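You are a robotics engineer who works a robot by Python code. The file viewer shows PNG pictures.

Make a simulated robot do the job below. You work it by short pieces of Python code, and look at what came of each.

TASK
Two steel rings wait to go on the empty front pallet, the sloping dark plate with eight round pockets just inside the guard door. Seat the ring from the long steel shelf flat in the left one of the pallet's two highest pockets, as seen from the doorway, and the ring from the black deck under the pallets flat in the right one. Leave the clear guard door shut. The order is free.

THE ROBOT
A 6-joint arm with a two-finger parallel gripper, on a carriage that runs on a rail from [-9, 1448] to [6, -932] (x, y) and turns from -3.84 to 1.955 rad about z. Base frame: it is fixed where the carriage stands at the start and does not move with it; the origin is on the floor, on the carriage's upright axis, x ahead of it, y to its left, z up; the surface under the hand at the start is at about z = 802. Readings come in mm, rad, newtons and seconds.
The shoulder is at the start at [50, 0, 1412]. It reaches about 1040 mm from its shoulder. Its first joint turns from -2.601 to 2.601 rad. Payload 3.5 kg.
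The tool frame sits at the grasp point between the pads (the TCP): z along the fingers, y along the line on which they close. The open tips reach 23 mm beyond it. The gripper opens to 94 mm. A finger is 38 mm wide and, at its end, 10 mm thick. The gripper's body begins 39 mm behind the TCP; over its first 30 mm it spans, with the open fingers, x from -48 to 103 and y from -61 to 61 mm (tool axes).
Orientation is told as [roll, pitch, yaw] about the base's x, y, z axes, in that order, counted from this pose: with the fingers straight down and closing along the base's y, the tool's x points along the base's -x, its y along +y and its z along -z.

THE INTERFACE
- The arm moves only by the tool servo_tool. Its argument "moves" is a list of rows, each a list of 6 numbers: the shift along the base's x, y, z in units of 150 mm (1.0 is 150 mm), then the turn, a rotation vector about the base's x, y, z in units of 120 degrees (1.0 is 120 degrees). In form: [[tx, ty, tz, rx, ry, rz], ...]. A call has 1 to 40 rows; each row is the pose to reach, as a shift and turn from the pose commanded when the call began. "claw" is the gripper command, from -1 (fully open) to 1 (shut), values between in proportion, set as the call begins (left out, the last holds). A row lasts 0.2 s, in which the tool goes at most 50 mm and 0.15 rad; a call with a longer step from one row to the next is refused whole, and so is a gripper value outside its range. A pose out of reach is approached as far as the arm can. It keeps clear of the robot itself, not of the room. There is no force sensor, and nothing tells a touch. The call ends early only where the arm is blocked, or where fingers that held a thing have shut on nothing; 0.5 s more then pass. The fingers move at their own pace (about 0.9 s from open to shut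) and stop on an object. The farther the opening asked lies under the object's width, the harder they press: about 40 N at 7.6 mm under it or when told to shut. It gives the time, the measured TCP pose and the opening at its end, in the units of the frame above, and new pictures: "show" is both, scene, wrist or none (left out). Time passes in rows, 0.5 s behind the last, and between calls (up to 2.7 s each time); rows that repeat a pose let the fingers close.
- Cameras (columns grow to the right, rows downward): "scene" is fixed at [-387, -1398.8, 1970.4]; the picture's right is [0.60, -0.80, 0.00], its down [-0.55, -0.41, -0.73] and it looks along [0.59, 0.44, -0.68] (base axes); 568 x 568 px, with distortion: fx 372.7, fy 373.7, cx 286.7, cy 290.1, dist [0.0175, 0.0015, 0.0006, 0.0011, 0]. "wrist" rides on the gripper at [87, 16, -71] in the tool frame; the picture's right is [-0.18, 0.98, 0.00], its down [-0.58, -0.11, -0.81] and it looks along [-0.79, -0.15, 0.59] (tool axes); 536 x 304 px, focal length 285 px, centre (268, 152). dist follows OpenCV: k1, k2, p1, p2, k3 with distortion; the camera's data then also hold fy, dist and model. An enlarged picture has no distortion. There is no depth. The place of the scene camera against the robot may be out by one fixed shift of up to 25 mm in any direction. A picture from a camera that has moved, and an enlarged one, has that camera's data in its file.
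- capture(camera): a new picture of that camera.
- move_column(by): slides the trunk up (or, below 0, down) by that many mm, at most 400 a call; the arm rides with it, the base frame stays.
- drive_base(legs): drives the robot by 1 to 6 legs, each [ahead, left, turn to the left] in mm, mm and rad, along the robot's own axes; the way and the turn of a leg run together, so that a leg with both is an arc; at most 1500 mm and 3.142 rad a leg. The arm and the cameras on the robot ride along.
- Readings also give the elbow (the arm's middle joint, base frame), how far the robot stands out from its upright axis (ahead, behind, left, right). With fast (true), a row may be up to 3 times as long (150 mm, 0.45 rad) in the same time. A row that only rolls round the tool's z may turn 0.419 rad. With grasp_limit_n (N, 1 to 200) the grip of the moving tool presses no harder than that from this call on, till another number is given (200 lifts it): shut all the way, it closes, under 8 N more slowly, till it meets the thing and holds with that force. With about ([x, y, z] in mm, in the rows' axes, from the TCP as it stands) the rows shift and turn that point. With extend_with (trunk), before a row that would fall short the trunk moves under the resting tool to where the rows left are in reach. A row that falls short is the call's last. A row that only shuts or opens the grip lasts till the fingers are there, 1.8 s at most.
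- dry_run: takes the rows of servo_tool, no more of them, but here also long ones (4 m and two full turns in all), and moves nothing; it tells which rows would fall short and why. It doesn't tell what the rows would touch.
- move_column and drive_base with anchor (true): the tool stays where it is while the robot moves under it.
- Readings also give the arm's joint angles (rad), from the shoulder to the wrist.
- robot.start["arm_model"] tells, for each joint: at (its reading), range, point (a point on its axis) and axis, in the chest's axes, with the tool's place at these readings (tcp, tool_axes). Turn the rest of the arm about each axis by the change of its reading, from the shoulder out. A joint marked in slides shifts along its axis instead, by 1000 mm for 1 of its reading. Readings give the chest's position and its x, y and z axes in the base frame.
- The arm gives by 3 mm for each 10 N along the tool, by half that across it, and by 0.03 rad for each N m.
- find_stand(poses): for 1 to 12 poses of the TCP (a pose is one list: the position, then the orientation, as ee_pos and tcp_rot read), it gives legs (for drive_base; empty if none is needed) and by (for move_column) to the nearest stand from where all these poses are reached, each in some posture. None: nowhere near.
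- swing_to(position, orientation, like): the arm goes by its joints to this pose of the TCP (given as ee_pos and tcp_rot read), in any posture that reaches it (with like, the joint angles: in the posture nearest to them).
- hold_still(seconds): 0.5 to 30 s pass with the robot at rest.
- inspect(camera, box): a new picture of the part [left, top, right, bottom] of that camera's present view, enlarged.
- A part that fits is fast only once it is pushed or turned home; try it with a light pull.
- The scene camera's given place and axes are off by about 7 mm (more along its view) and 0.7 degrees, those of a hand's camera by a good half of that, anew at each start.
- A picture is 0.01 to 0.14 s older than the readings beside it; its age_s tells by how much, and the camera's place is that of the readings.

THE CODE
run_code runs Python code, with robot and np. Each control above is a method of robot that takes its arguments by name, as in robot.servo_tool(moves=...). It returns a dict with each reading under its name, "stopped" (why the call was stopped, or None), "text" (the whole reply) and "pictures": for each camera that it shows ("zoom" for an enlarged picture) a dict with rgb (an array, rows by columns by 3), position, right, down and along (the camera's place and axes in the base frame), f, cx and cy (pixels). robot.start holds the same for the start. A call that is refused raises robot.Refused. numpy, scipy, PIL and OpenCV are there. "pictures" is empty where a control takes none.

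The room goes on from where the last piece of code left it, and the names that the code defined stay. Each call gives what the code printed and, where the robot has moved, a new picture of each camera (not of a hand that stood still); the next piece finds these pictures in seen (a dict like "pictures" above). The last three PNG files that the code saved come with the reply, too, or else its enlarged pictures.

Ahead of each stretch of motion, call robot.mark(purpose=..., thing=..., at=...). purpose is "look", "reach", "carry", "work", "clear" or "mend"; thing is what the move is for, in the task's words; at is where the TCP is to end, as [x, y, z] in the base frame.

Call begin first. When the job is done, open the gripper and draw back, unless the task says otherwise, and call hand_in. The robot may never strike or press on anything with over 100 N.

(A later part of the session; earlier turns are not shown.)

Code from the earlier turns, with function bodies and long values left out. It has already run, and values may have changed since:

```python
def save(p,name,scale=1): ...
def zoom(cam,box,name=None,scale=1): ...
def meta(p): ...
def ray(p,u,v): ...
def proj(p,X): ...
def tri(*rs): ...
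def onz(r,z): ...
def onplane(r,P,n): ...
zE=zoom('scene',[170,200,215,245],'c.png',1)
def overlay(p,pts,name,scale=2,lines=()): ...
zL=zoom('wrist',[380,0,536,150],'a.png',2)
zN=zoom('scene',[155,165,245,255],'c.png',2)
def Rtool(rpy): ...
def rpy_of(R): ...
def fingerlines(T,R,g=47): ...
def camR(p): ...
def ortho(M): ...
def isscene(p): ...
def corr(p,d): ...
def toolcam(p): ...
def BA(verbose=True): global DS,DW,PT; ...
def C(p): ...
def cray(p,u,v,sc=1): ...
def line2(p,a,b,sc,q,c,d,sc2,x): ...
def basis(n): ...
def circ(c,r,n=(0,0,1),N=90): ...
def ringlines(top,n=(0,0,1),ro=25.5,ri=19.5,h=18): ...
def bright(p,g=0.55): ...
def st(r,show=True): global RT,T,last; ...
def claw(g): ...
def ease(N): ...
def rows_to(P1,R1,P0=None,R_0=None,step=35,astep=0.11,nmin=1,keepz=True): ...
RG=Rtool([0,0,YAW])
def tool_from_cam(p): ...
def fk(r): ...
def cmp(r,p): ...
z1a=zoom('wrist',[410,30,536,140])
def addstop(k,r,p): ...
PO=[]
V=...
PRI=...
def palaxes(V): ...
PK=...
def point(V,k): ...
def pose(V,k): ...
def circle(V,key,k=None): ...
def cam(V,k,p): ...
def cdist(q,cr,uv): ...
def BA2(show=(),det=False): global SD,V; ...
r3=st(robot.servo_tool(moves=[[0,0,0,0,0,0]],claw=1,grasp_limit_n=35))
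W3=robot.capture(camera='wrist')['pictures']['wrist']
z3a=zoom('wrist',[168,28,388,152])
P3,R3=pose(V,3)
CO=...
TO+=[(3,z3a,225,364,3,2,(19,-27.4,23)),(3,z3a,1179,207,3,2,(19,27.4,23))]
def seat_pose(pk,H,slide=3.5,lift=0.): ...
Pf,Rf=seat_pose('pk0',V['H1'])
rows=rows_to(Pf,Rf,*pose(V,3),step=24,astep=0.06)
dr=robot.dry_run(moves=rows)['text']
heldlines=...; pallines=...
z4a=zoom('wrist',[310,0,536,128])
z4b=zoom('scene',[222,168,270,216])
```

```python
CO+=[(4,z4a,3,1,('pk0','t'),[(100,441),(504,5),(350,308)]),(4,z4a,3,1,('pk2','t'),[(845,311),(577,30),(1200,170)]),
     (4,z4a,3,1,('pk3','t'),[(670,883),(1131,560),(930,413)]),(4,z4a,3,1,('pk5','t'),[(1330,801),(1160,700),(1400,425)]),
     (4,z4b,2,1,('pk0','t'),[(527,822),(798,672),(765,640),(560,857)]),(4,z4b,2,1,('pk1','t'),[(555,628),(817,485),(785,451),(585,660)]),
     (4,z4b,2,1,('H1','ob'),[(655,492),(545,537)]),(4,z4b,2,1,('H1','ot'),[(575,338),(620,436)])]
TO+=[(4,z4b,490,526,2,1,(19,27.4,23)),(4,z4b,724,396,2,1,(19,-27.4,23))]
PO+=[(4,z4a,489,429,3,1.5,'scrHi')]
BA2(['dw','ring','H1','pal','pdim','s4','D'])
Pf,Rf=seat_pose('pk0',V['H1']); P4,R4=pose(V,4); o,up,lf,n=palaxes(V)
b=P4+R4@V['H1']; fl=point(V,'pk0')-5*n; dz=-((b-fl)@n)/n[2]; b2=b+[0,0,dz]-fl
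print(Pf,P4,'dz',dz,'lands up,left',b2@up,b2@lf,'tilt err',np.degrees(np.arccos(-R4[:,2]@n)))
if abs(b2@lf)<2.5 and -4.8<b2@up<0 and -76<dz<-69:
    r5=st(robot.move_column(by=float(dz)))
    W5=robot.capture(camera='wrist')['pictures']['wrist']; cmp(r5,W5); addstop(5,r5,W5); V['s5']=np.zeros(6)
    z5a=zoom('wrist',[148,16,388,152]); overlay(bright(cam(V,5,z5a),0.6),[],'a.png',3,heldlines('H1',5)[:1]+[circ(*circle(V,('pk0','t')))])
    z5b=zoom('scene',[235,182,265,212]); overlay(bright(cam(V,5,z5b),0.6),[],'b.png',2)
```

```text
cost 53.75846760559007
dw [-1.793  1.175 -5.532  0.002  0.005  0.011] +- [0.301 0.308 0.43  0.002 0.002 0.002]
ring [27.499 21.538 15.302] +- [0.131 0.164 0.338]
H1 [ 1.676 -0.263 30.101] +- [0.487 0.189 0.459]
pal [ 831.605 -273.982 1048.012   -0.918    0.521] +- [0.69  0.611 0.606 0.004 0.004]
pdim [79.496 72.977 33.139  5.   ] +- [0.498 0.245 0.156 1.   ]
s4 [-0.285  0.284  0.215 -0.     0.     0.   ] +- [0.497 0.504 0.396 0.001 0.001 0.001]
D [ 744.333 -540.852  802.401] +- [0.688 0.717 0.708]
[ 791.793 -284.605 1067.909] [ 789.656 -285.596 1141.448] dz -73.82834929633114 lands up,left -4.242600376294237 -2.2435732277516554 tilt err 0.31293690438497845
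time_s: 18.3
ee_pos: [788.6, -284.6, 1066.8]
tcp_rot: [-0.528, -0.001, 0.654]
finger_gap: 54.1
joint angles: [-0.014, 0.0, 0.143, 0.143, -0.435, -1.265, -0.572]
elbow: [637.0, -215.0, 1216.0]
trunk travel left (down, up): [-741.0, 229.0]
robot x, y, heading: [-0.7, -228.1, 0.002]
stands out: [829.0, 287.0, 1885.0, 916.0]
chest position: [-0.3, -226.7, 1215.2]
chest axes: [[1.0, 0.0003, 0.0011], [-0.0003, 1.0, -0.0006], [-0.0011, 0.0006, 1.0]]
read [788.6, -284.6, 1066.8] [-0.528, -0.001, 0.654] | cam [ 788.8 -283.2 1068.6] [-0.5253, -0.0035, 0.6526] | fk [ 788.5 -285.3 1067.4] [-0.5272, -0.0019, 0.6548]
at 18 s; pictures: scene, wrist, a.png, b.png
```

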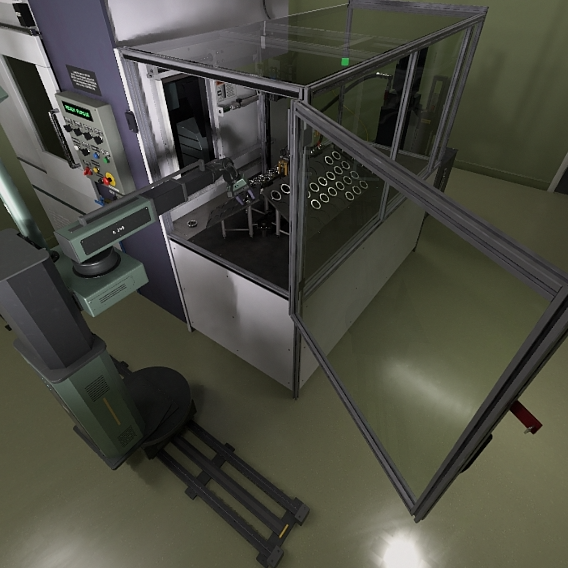

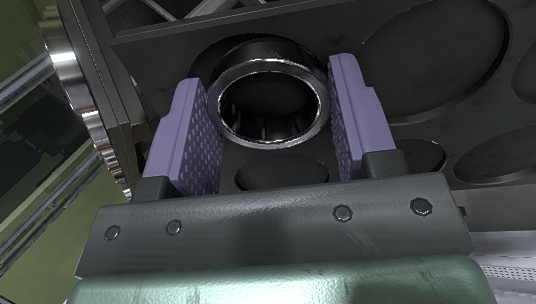

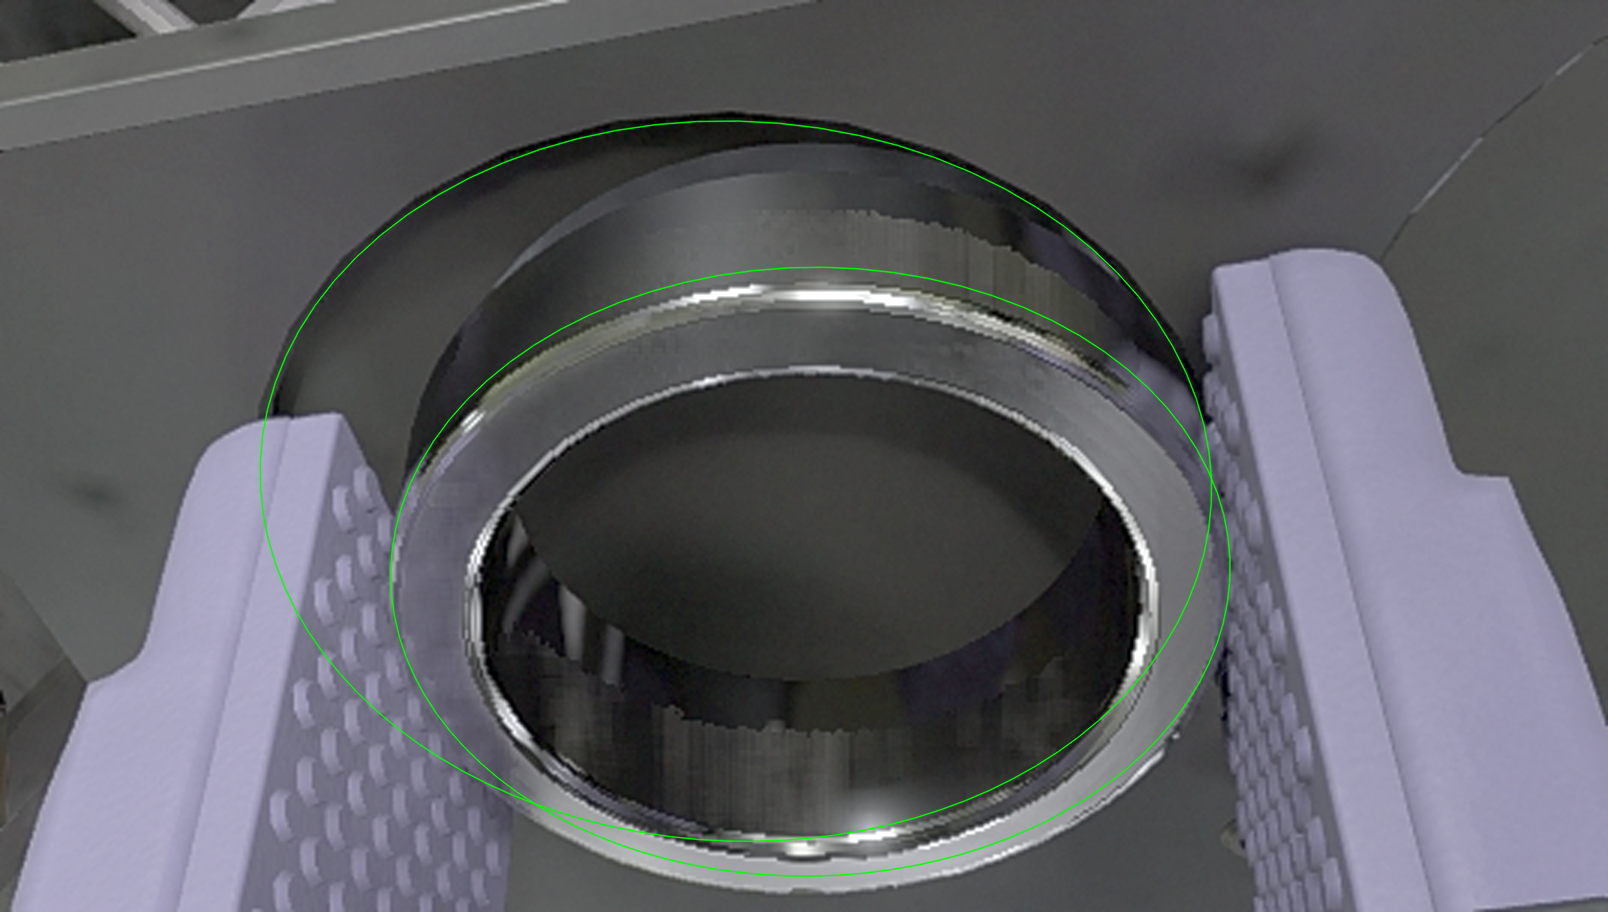

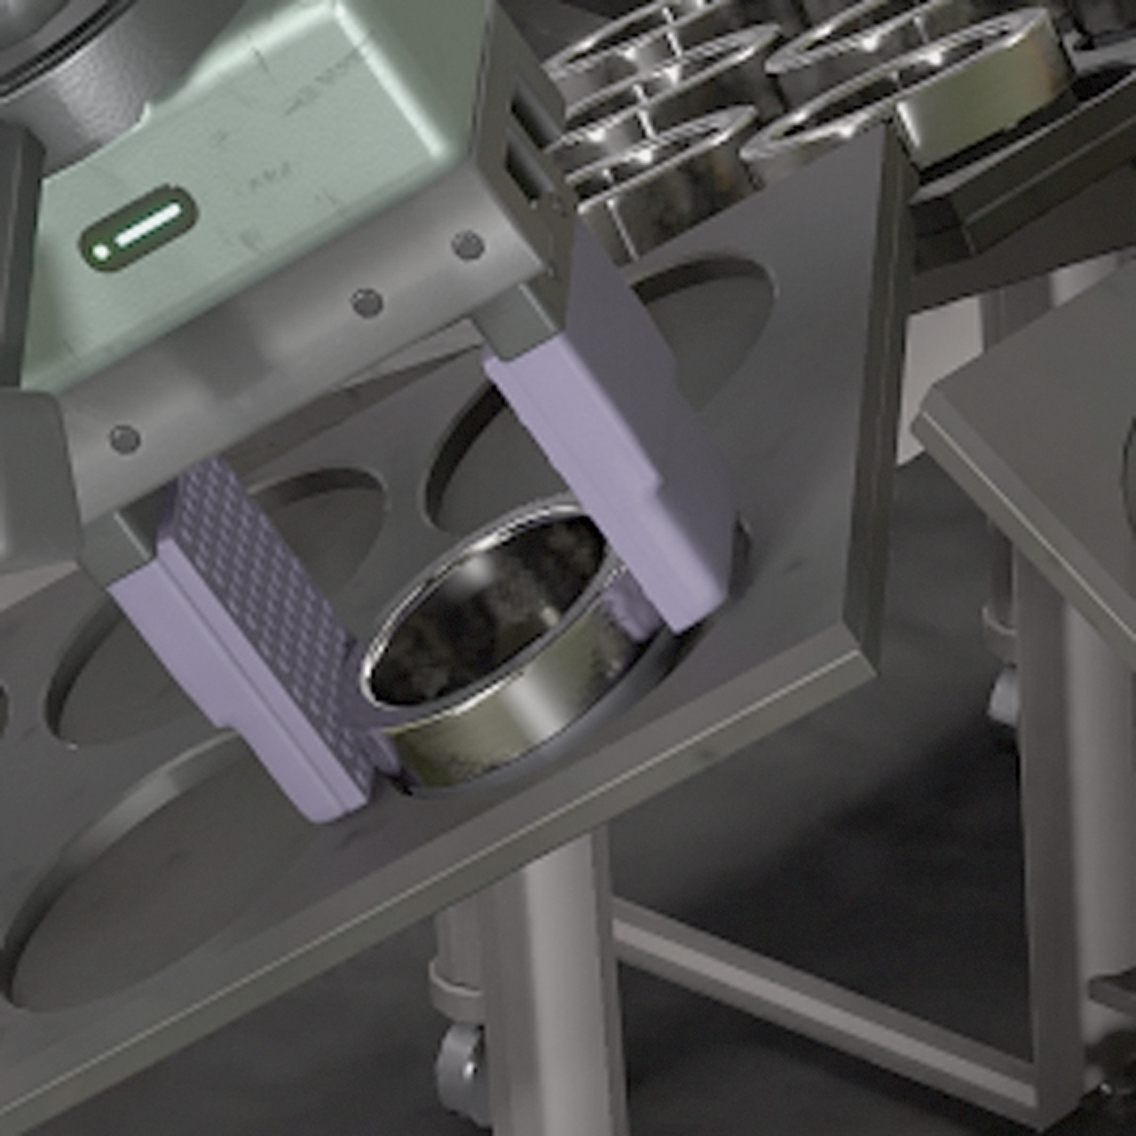

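```python
robot.mark(purpose='clear',thing='ring seated in the right highest pocket',at=[789,-285,1105])
st(robot.servo_tool(moves=[[0,0,0,0,0,0]],claw=claw(76)))
r6=st(robot.move_column(by=38))
W6=robot.capture(camera='wrist')['pictures']['wrist']; cmp(r6,W6); addstop(6,r6,W6); V['s6']=np.zeros(6)
z6a=zoom('wrist',[178,0,418,136]); overlay(bright(cam(V,6,z6a),0.6),[],'a.png',3)
z6b=zoom('scene',[235,182,265,212]); overlay(bright(cam(V,6,z6b),0.6),[],'b.png',2)
V['S']=np.array([716,68,803.]); PRI['S']=(V['S'].copy(),np.array([50,50,4.]))
CO+=[(0,zE,1,1,('S','ot'),[(216,297),(342,283),(280,255),(280,324)]),(0,zE,1,1,('S','ob'),[(285,353)]),(1,z1a,3,1.5,('S','ot'),[(1545,240),(1590,284)])]
BA2(['S','ds'])
DS,DW=V['ds'],V['dw']
print('duct edge',line2(zN,(192,590),(1136,80),2,zL,(1008,0),(762,490),2,[700,1000]))
print('rod',line2(zN,(345,297),(860,35),2,zL,(1072,315),(862,608),2,[750,1000]))
for nm,(u,v) in dict(postin=(243,817),postout=(147,875)).items(): print(nm,onz(cray(zN,u,v,2),803))
print('bracket',onz(cray(zN,318,360,2),957),onz(cray(zN,349,341,2),957),onz(cray(zN,304,282,2),990))
```

```text
time_s: 19.4
ee_pos: [788.9, -285.6, 1067.5]
tcp_rot: [-0.525, 0.002, 0.653]
finger_gap: 68.0
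joint angles: [-0.012, 0.0, 0.143, 0.143, -0.435, -1.269, -0.574]
elbow: [637.9, -219.0, 1215.7]
joints allow a turn about the tool's z of: [3.491, -2.443]
trunk travel left (down, up): [-741.0, 229.0]
robot x, y, heading: [1.9, -225.4, 0.004]
stands out: [833.0, 287.0, 1886.0, 916.0]
chest position: [-0.2, -226.9, 1214.7]
chest axes: [[1.0, 0.0, 0.0004], [0.0, 1.0, -0.0002], [-0.0004, 0.0002, 1.0]]
stopped in row 1: the arm was blocked; the commanded pose is now the measured one
time_s: 20.5
ee_pos: [788.9, -286.3, 1104.3]
tcp_rot: [-0.523, 0.001, 0.653]
finger_gap: 64.3
joint angles: [-0.012, 0.0, 0.143, 0.143, -0.435, -1.269, -0.574]
elbow: [638.2, -217.8, 1255.7]
trunk travel left (down, up): [-779.0, 191.0]
robot x, y, heading: [1.9, -225.3, 0.004]
stands out: [832.0, 287.0, 1886.0, 916.0]
chest position: [1.7, -226.3, 1253.1]
chest axes: [[1.0, 0.0, -0.0001], [0.0, 1.0, 0.0], [0.0001, 0.0, 1.0]]
read [788.9, -286.3, 1104.3] [-0.523, 0.001, 0.653] | cam [ 791.  -284.2 1105.4] [-0.5223, -0.0012, 0.6514] | fk [ 789.5 -286.7 1104.1] [-0.5238, 0.0025, 0.6525]
cost 55.7393971805903
S [715.212  69.739 803.132] +- [1.74  2.5   1.974]
ds [ 3.939  9.417 12.662 -0.003 -0.001 -0.004] +- [4.849 3.989 2.943 0.002 0.003 0.002]
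duct edge [array([700. , 138.9, 898.7]), array([1000. ,  147.2,  892.8])]
rod [array([750. , 169.9, 969.3]), array([1000. ,  166.1,  972. ])]
postin [624.332 115.997 803.   ]
postout [570.554 114.734 803.   ]
bracket [740.892 156.231 957.   ] [760.126 158.268 957.   ] [745.488 160.83  990.   ]
at 20 s; pictures: scene, wrist, a.png, b.png
```

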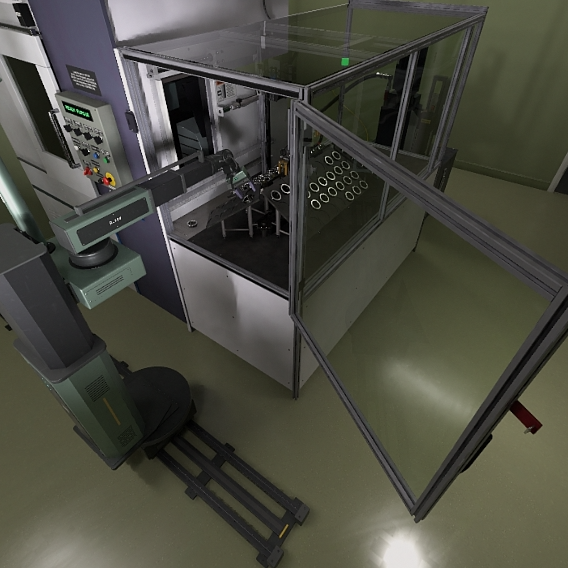

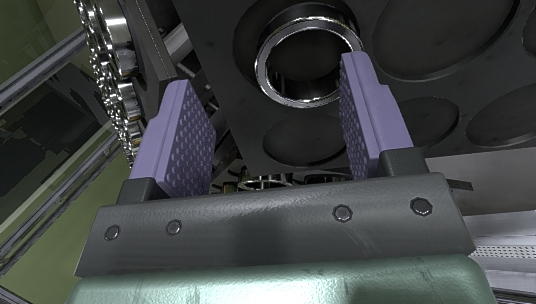

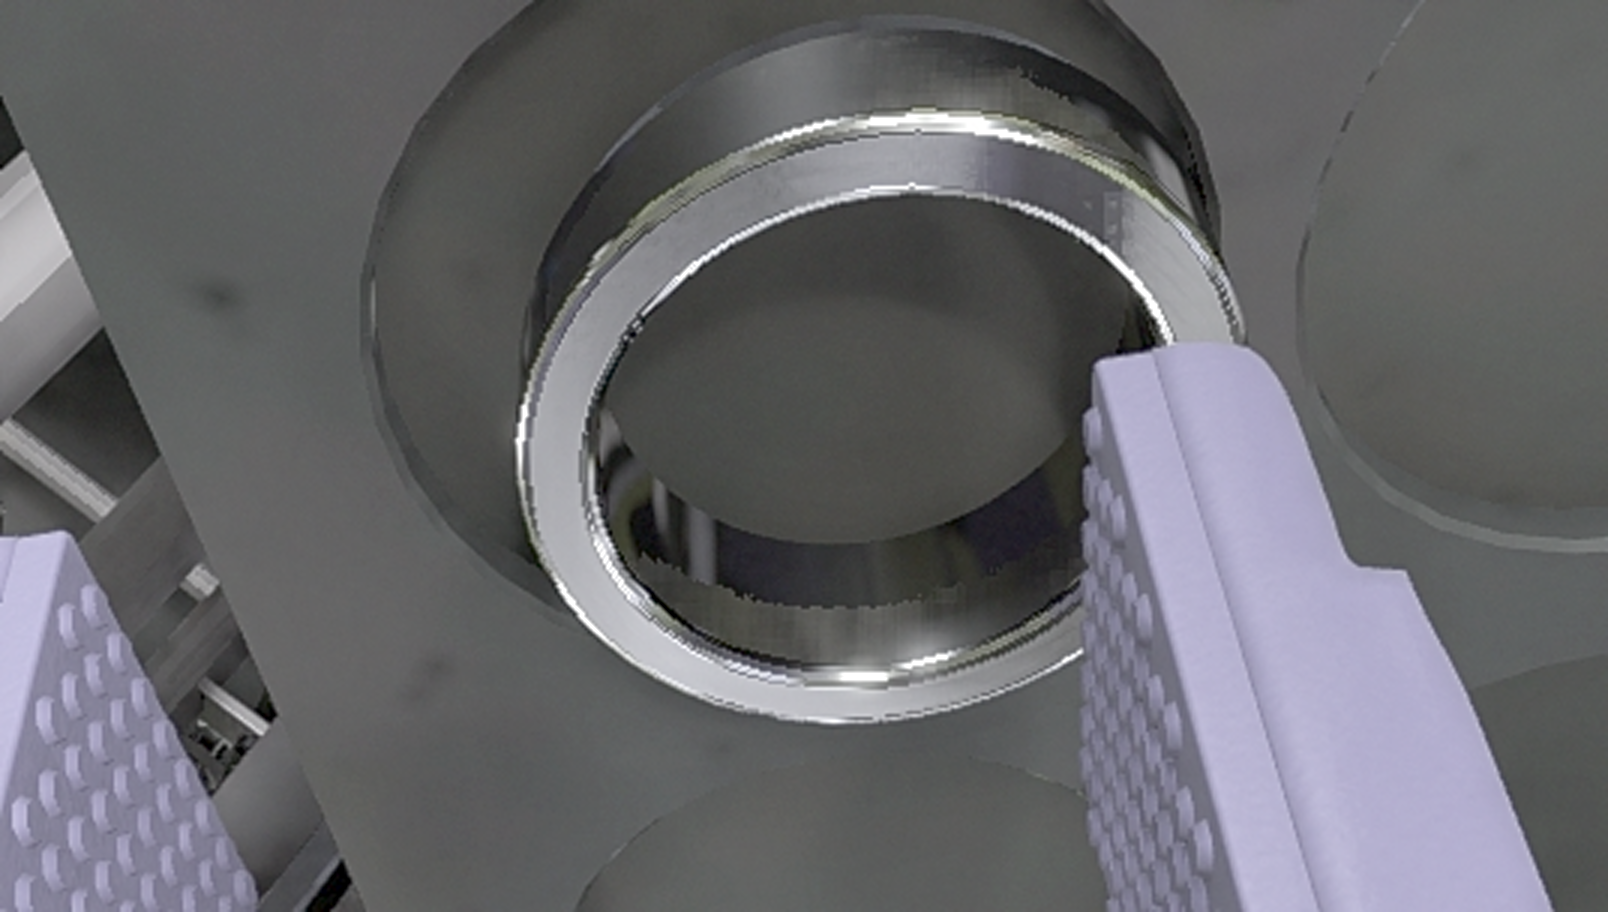

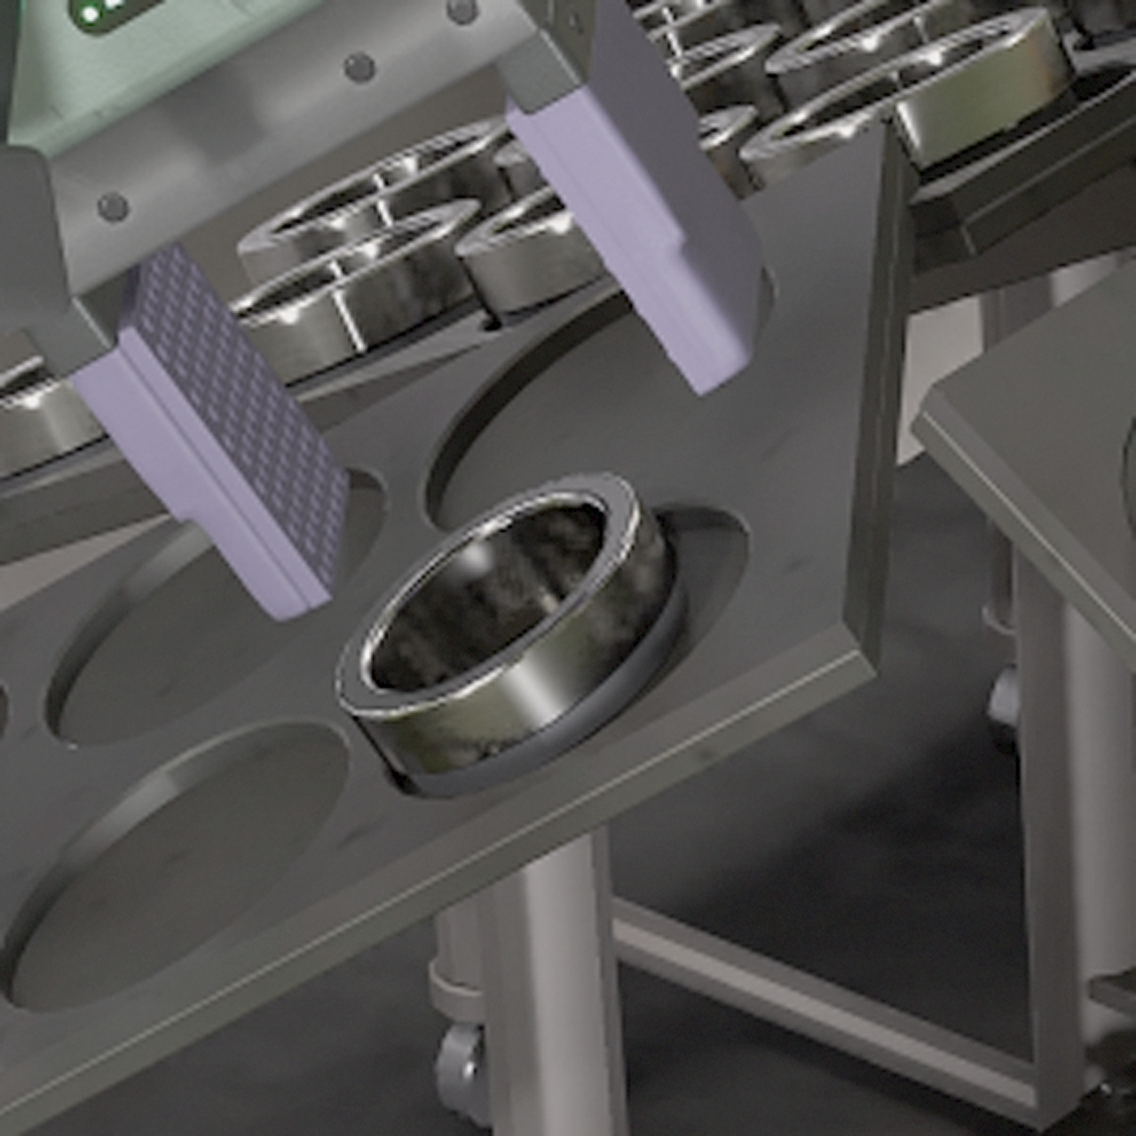

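```python
o,up,lf,n=palaxes(V)
V['R1']=np.r_[point(V,'pk0')-5*n-5*up,n[0]/n[2],n[1]/n[2]]
CO+=[(6,z6a,3,1.5,('R1','ot'),[(516,450),(925,109),(845,724),(1243,320),(620,235),(600,645),(1050,668),(1160,185)]),
     (6,z6a,3,1.5,('R1','it'),[(597,470),(915,195),(860,668)]),
     (6,z6b,2,1.5,('R1','ot'),[(337,685),(380,718),(600,473),(640,510),(530,655),(450,543)]),
     (6,z6a,3,1,('pk0','t'),[(360,310),(500,580),(528,3),(1105,3),(1221,230)]),(6,z6a,3,1,('pk2','t'),[(1296,300),(1570,552)])]
BA2(['R1','ring','pal','pdim'])
def report(nm,pk):
    o,up,lf,n=palaxes(V); m=np.r_[V[nm][3:],1]; m/=np.linalg.norm(m); d=V[nm][:3]-point(V,pk)
    print(nm,'tilt to pallet',np.degrees(np.arccos(m@n)).round(2),'bottom centre up/left/normal',(d@up).round(1),(d@lf).round(1),(d@n).round(1)); return np.degrees(np.arccos(m@n))
if report('R1','pk0')<2:
    tgt=np.r_[V['S'][:2]+[0,-1],834]
    robot.mark(purpose='reach',thing='ring on the long steel shelf',at=tgt.round().tolist())
    rows=rows_to(tgt,RG,*pose(V,6),step=33)
    dr=robot.dry_run(moves=rows)['text']; print(dr)
    if 'every row' in dr:
        r7=st(robot.servo_tool(moves=rows,claw=claw(74)))
        W7=robot.capture(camera='wrist')['pictures']['wrist']; cmp(r7,W7); addstop(7,r7,W7); V['s7']=np.zeros(6)
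        overlay(bright(cam(V,7,W7),0.8),[],'a.png',3,[[(750,140,897),(1200,143,897)],[(760,168,970),(1050,168,970)]])
        z7b=zoom('scene',[130,110,270,250],'b.png',2)
```

```text
cost 62.01423941035978
R1 [ 799.322 -293.774 1043.394   -0.355    0.472] +- [0.687 0.529 0.577 0.015 0.016]
ring [27.449 21.478 15.527] +- [0.115 0.153 0.318]
pal [ 831.512 -274.156 1048.124   -0.917    0.52 ] +- [0.602 0.488 0.509 0.004 0.003]
pdim [79.365 72.923 33.323  5.   ] +- [0.454 0.233 0.131 1.   ]
R1 tilt to pallet 0.81 bottom centre up/left/normal -5.8 2.2 -2.1
every row is in reach
time_s: 23.2
ee_pos: [713.6, 70.0, 1081.5]
tcp_rot: [-0.006, 0.003, 0.652]
finger_gap: 73.8
joint angles: [-0.422, 0.0, 0.162, 0.162, -0.007, -1.571, -0.23]
elbow: [620.4, 30.1, 1252.6]
joints allow a turn about the tool's z of: [3.142, -2.618]
trunk travel left (down, up): [-779.0, 191.0]
robot x, y, heading: [1.9, -225.4, 0.004]
stands out: [763.0, 287.0, 1886.0, 916.0]
chest position: [1.6, -226.3, 1253.5]
chest axes: [[1.0, 0.0, 0.0], [0.0, 1.0, 0.0], [0.0, 0.0, 1.0]]
read [713.6, 70.0, 1081.5] [-0.006, 0.003, 0.652] | cam [ 713.5   69.9 1082.5] [-0.006, 0.0013, 0.65] | fk [ 712.5   69.1 1081.5] [-0.0068, 0.0018, 0.652]
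at 23 s; pictures: scene, wrist, a.png, b.png
```

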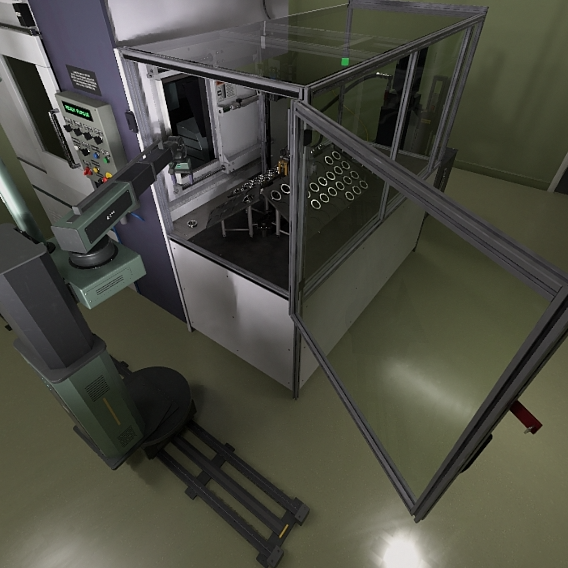

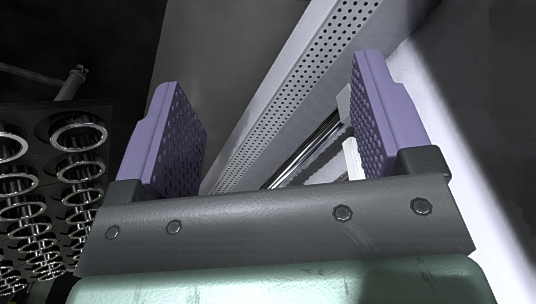

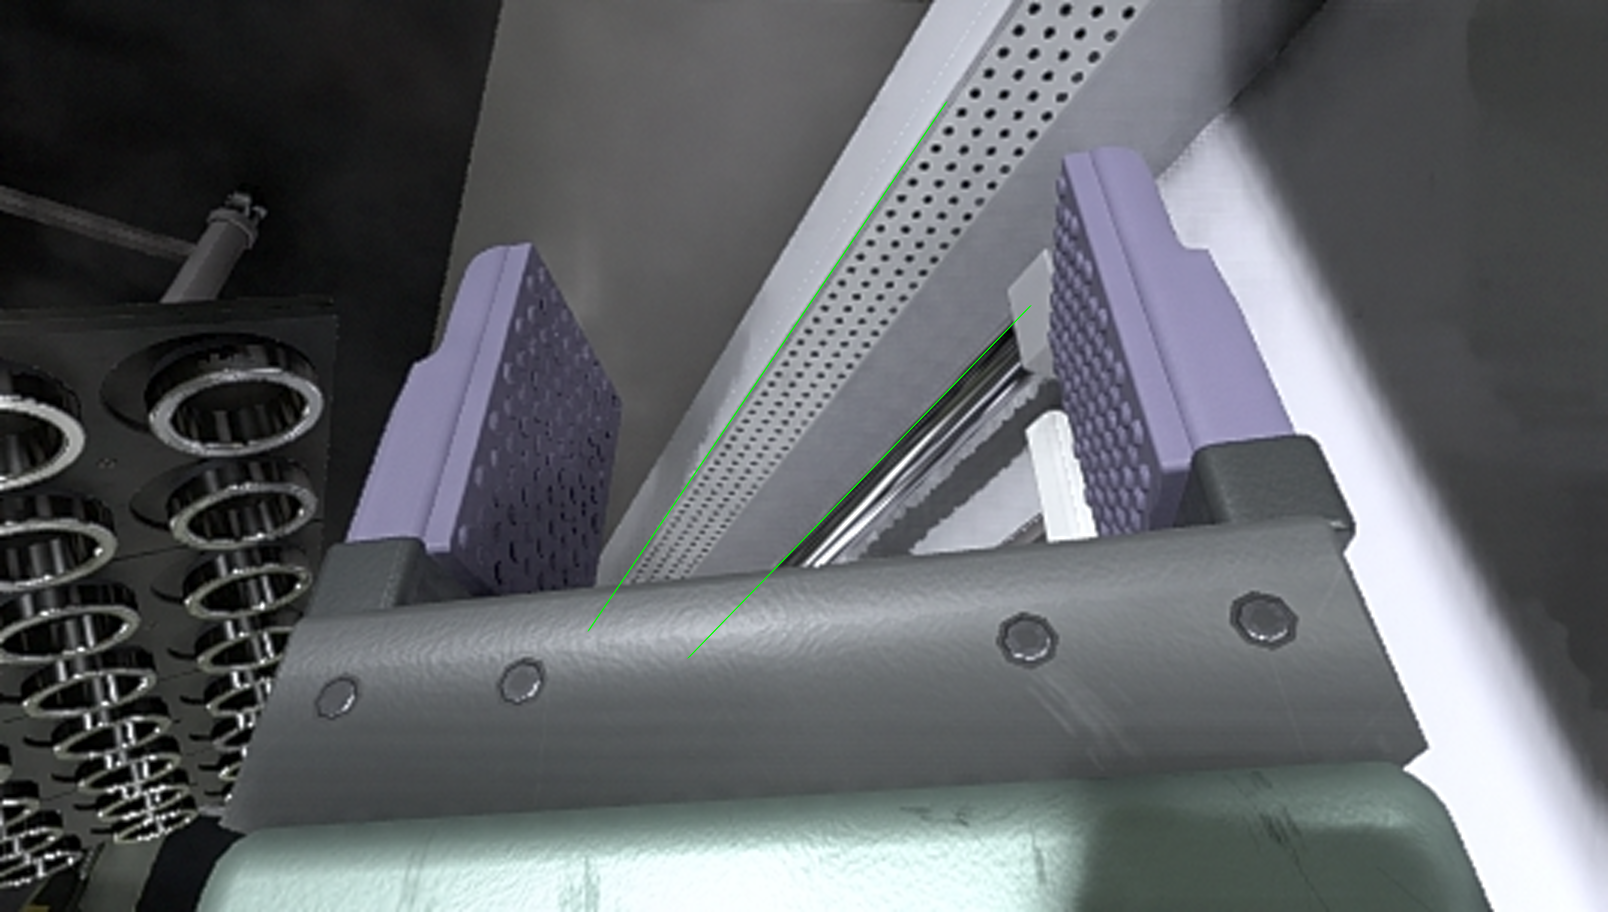

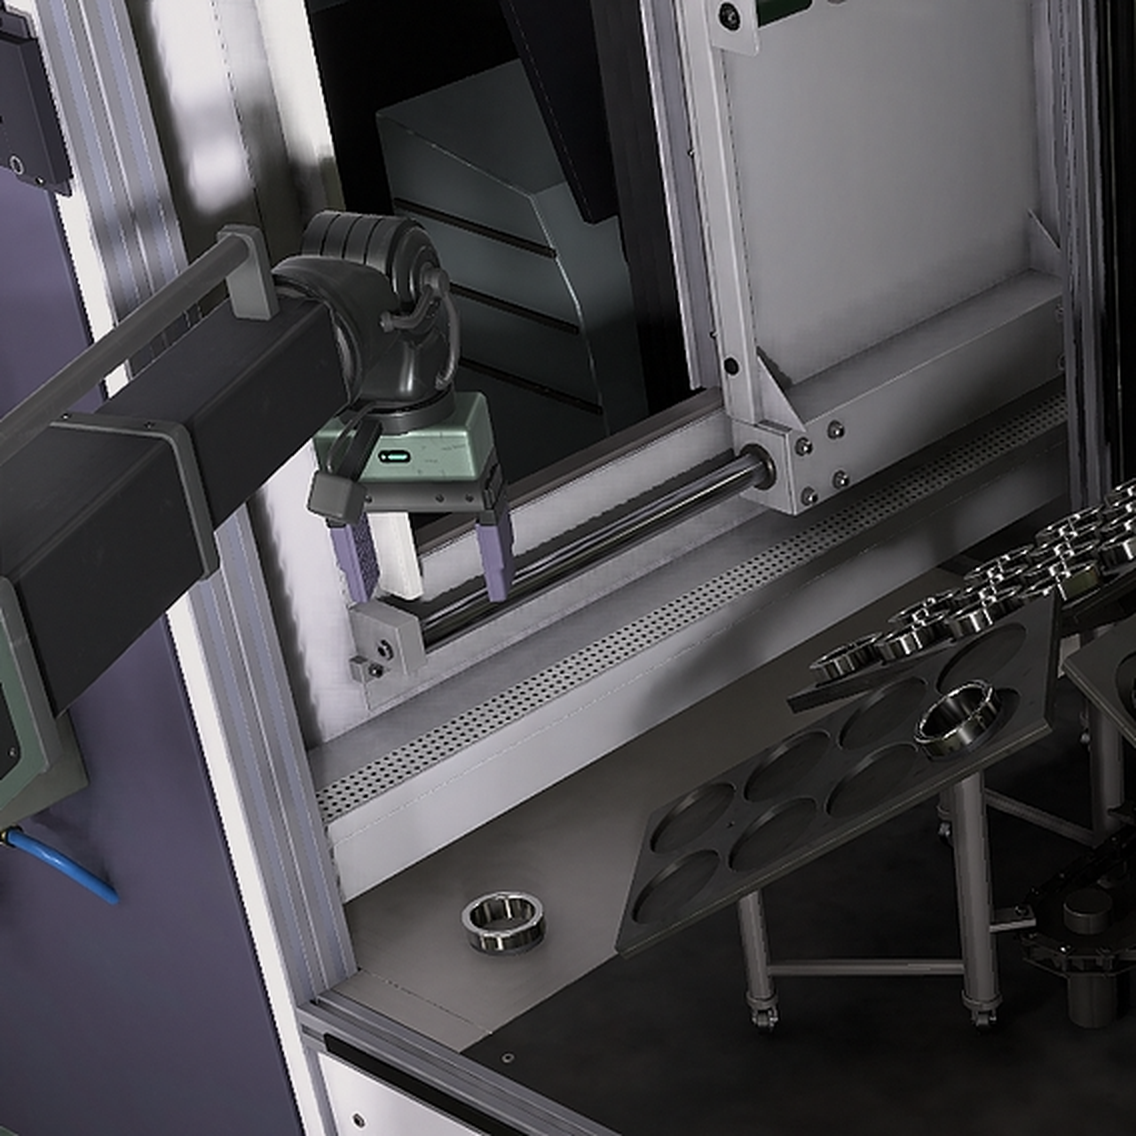

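```python
r8=st(robot.move_column(by=-220))
W8=robot.capture(camera='wrist')['pictures']['wrist']; cmp(r8,W8); addstop(8,r8,W8); V['s8']=np.zeros(6)
z8a=zoom('wrist',[168,0,378,119]); overlay(bright(cam(V,8,z8a),0.8),[],'a.png',3,[circ(*circle(V,('S','ot')))])
z8b=zoom('scene',[172,198,212,238]); overlay(bright(cam(V,8,z8b),0.8),[],'b.png',2,fingerlines(*pose(V,8),37.2))
```

```text
time_s: 26.2
ee_pos: [713.2, 68.8, 861.6]
tcp_rot: [-0.007, 0.002, 0.651]
finger_gap: 73.8
joint angles: [-0.421, 0.0, 0.162, 0.162, -0.007, -1.571, -0.23]
elbow: [622.0, 29.3, 1035.8]
trunk travel left (down, up): [-559.0, 411.0]
robot x, y, heading: [1.9, -225.3, 0.004]
stands out: [763.0, 287.0, 1886.0, 916.0]
chest position: [0.8, -227.0, 1033.9]
chest axes: [[1.0, 0.0, 0.0], [0.0, 1.0, 0.0], [0.0, 0.0, 1.0]]
read [713.2, 68.8, 861.6] [-0.007, 0.002, 0.651] | cam [712.8  70.4 863.2] [-0.0061, 0.0018, 0.6502] | fk [711.9  67.7 861.9] [-0.0068, 0.0018, 0.651]
at 26 s; pictures: scene, wrist, a.png, b.png
```

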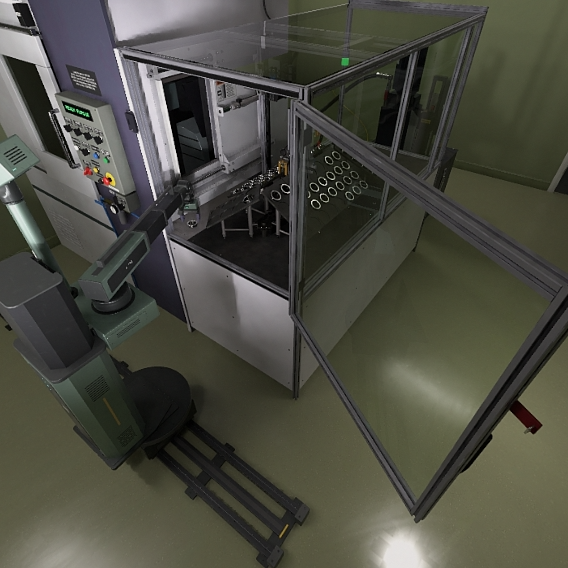

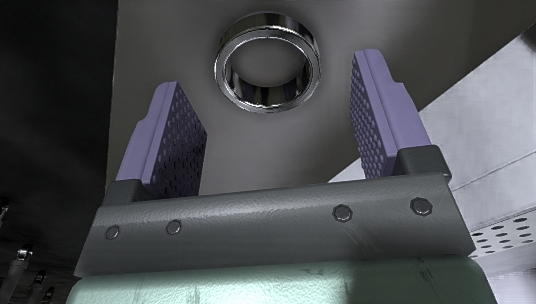

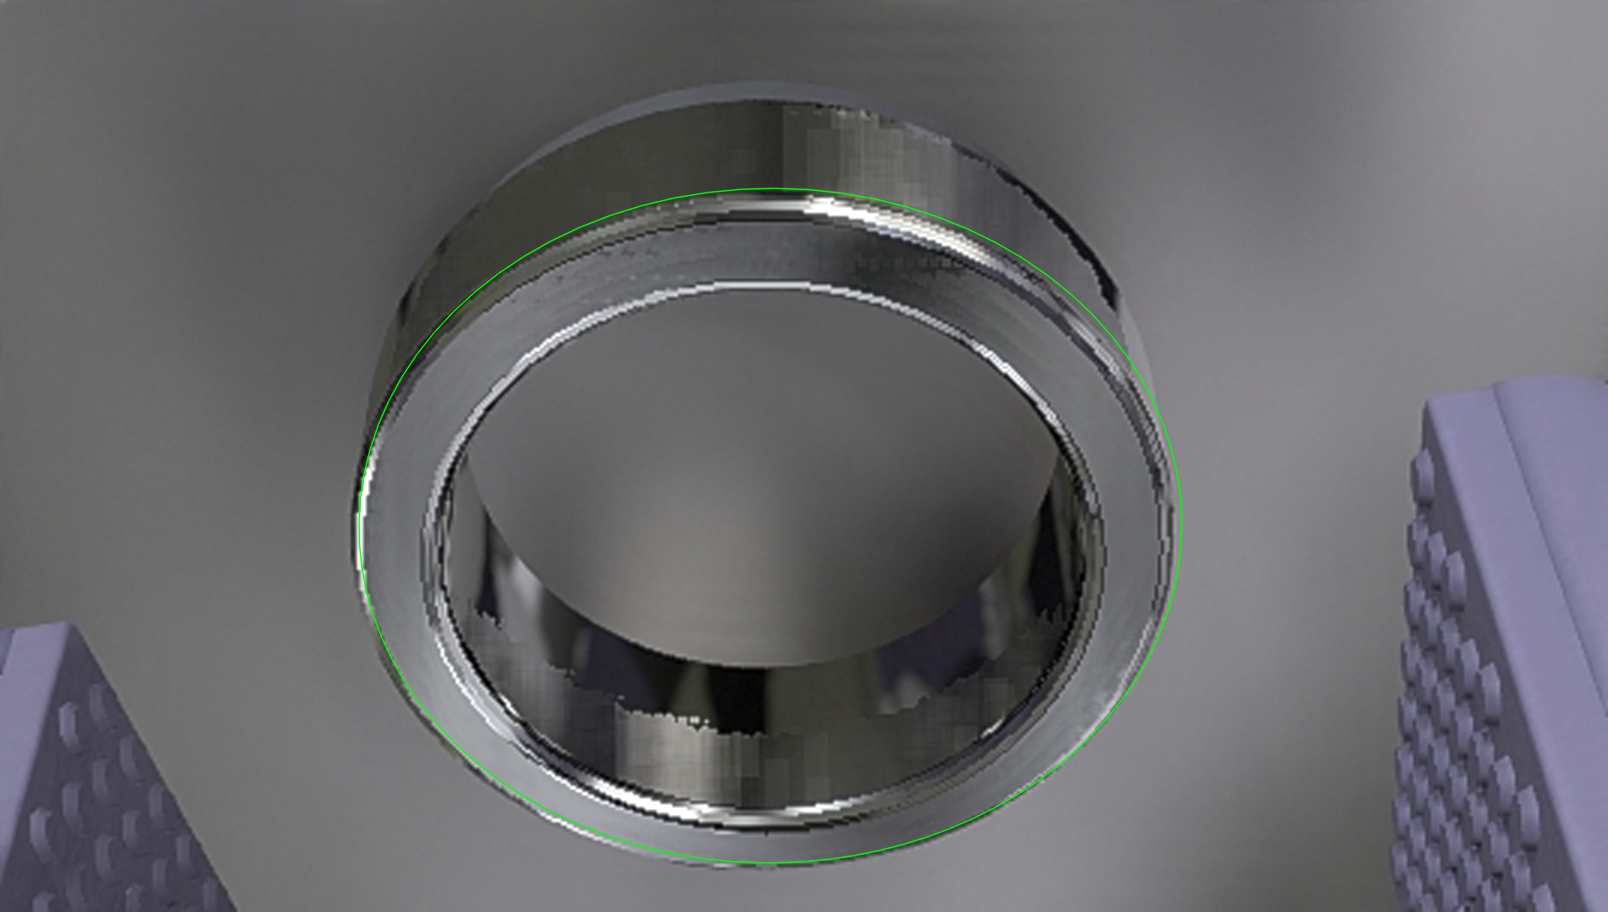

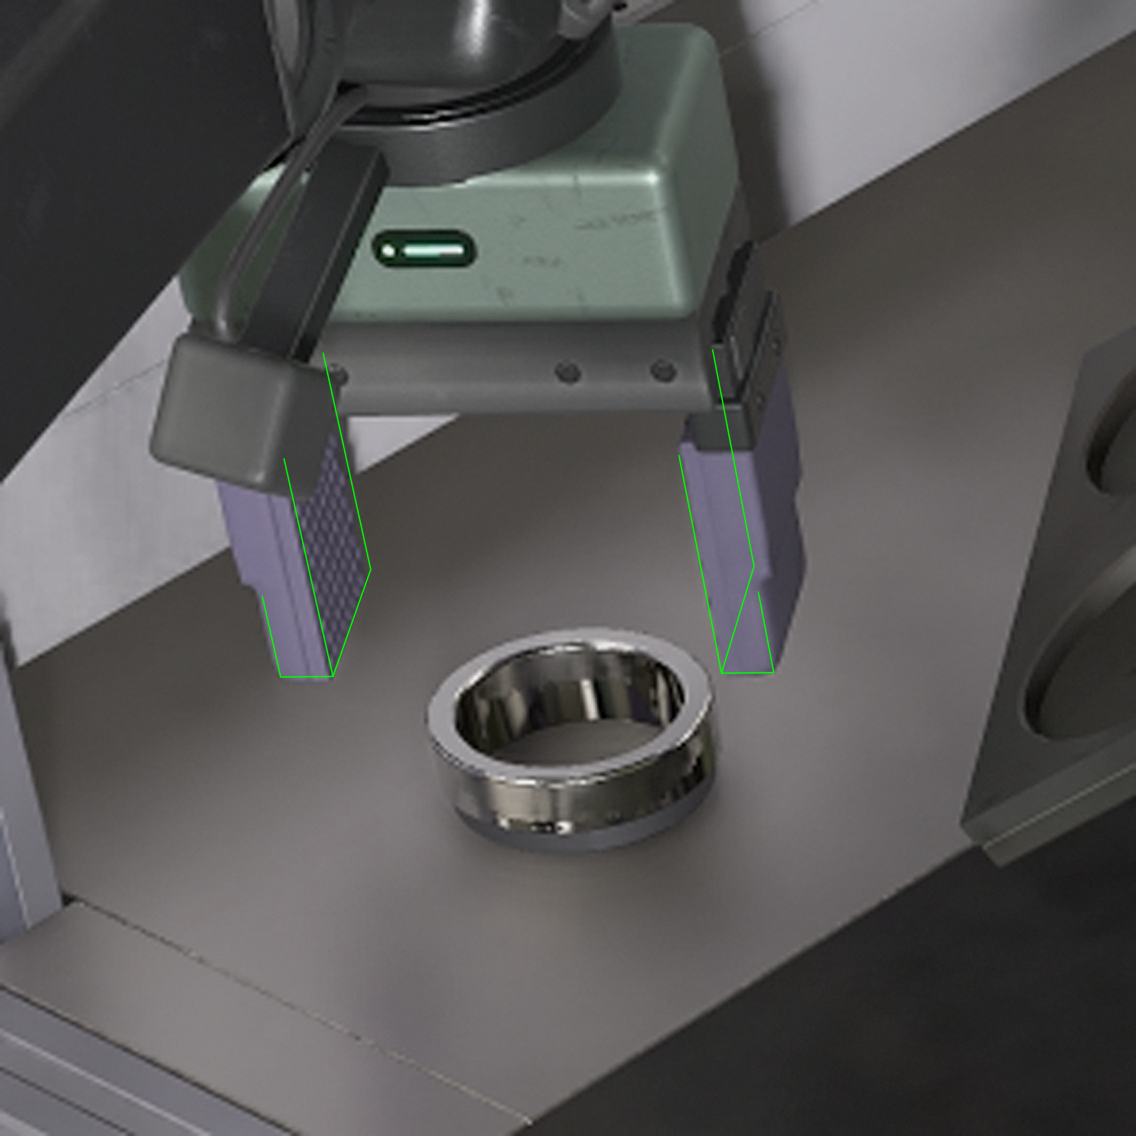

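```python
CO+=[(8,z8a,3,1.5,('S','ot'),[(351,530),(1179,520),(770,193),(765,869),(500,285),(1050,290),(470,770),(1080,750)]),
     (8,z8a,3,1.5,('S','it'),[(444,555),(1084,550),(770,291),(765,808)]),
     (8,z8a,3,1.5,('S','ib'),[(765,667),(540,580),(985,580)]),(8,z8a,3,1.5,('S','ob'),[(760,80),(600,118),(900,102)]),
     (8,z8b,2,1,('S','ot'),[(425,718),(717,695),(575,627),(565,786)]),(8,z8b,2,1,('S','ob'),[(575,851),(490,835)]),(8,z8b,2,1,('S','ib'),[(590,721)]),
     (6,z6a,3,1.5,('R1','ib'),[(845,544),(660,475),(1020,475)]),(3,z3a,3,2,('H1','ib'),[(735,646)])]
TO+=[(8,z8b,333,680,2,1,(19,37.2,23)),(8,z8b,722,675,2,1,(19,-37.2,23))]
CO+=[(4,z4a,3,1,('pk2','b'),[(830,276)]),(4,z4a,3,1,('pk3','b'),[(660,852)]),(4,z4a,3,1,('pk5','b'),[(1300,765),(1500,728)]),(4,z4b,2,1,('pk0','b'),[(655,700)]),(4,z4b,2,1,('pk1','b'),[(690,505)])]
V['rb']=np.array([26.5]); PRI['rb']=(np.array([27.]),np.array([1.5])); PRI['ring']=(np.array([27.5,21.5,16.5]),np.array([.4,1,2])); PRI['H1']=(np.array([1.,0,31.2]),np.array([5,.3,3.]))
_circle=circle
def circle(V,key,k=None):
    c_,r,n=_circle(V,key,k)
    if key[1]=='ob': r=V['rb'][0]
    if key[1]=='b': r=r-0.6
    return c_,r,n
BA2(['ring','rb','pdim','S','D','H1']); report('R1','pk0')
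P8,R8=pose(V,8); print(P8, R8.T@(V['S']-P8))
dz=V['S'][2]+V['ring'][2]+15.0-P8[2]; print(dz)
if -31<dz<-26:
    st(robot.move_column(by=float(dz)),False); print(last['stopped'])
    r9=st(robot.servo_tool(moves=[[0,0,0,0,0,0]],claw=1))
    W9=robot.capture(camera='wrist')['pictures']['wrist']; cmp(r9,W9); addstop(9,r9,W9); V['s9']=np.zeros(6)
    z9a=zoom('wrist',[168,33,388,157]); overlay(bright(cam(V,9,z9a),0.8),[],'a.png',3)
```

```text
cost 53.37062330740934
ring [27.494 21.391 17.54 ] +- [0.096 0.113 0.242]
rb [25.744] +- [0.168]
pdim [79.166 72.811 33.285  4.585] +- [0.377 0.223 0.124 0.267]
S [715.444  69.097 802.025] +- [0.625 0.655 0.606]
D [ 743.537 -540.959  801.789] +- [0.598 0.505 0.636]
H1 [ 2.161 -0.188 31.771] +- [0.441 0.182 0.506]
R1 tilt to pallet 0.75 bottom centre up/left/normal -5.9 2.2 -4.3
[712.808  69.017 862.097] [-2.248 -1.132 60.078]
-27.532307655381715
None
time_s: 28.6
ee_pos: [713.2, 68.2, 834.0]
tcp_rot: [0.002, 0.001, 0.651]
finger_gap: 54.3
joint angles: [-0.419, 0.0, 0.162, 0.162, 0.002, -1.573, -0.234]
elbow: [621.8, 30.1, 1003.0]
joints allow a turn about the tool's z of: [3.142, -2.618]
trunk travel left (down, up): [-531.0, 439.0]
robot x, y, heading: [1.9, -225.3, 0.004]
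stands out: [763.0, 287.0, 1886.0, 916.0]
chest position: [0.1, -226.0, 1006.1]
chest axes: [[1.0, 0.0, 0.0], [0.0, 1.0, 0.0], [0.0, 0.0, 1.0]]
read [713.2, 68.2, 834.0] [0.002, 0.001, 0.651] | cam [714.6  69.7 835.8] [0.002, -0.0, 0.6486] | fk [710.9  68.7 834.1] [0.0025, 0.0017, 0.653]
at 29 s; pictures: scene, wrist, a.png
```

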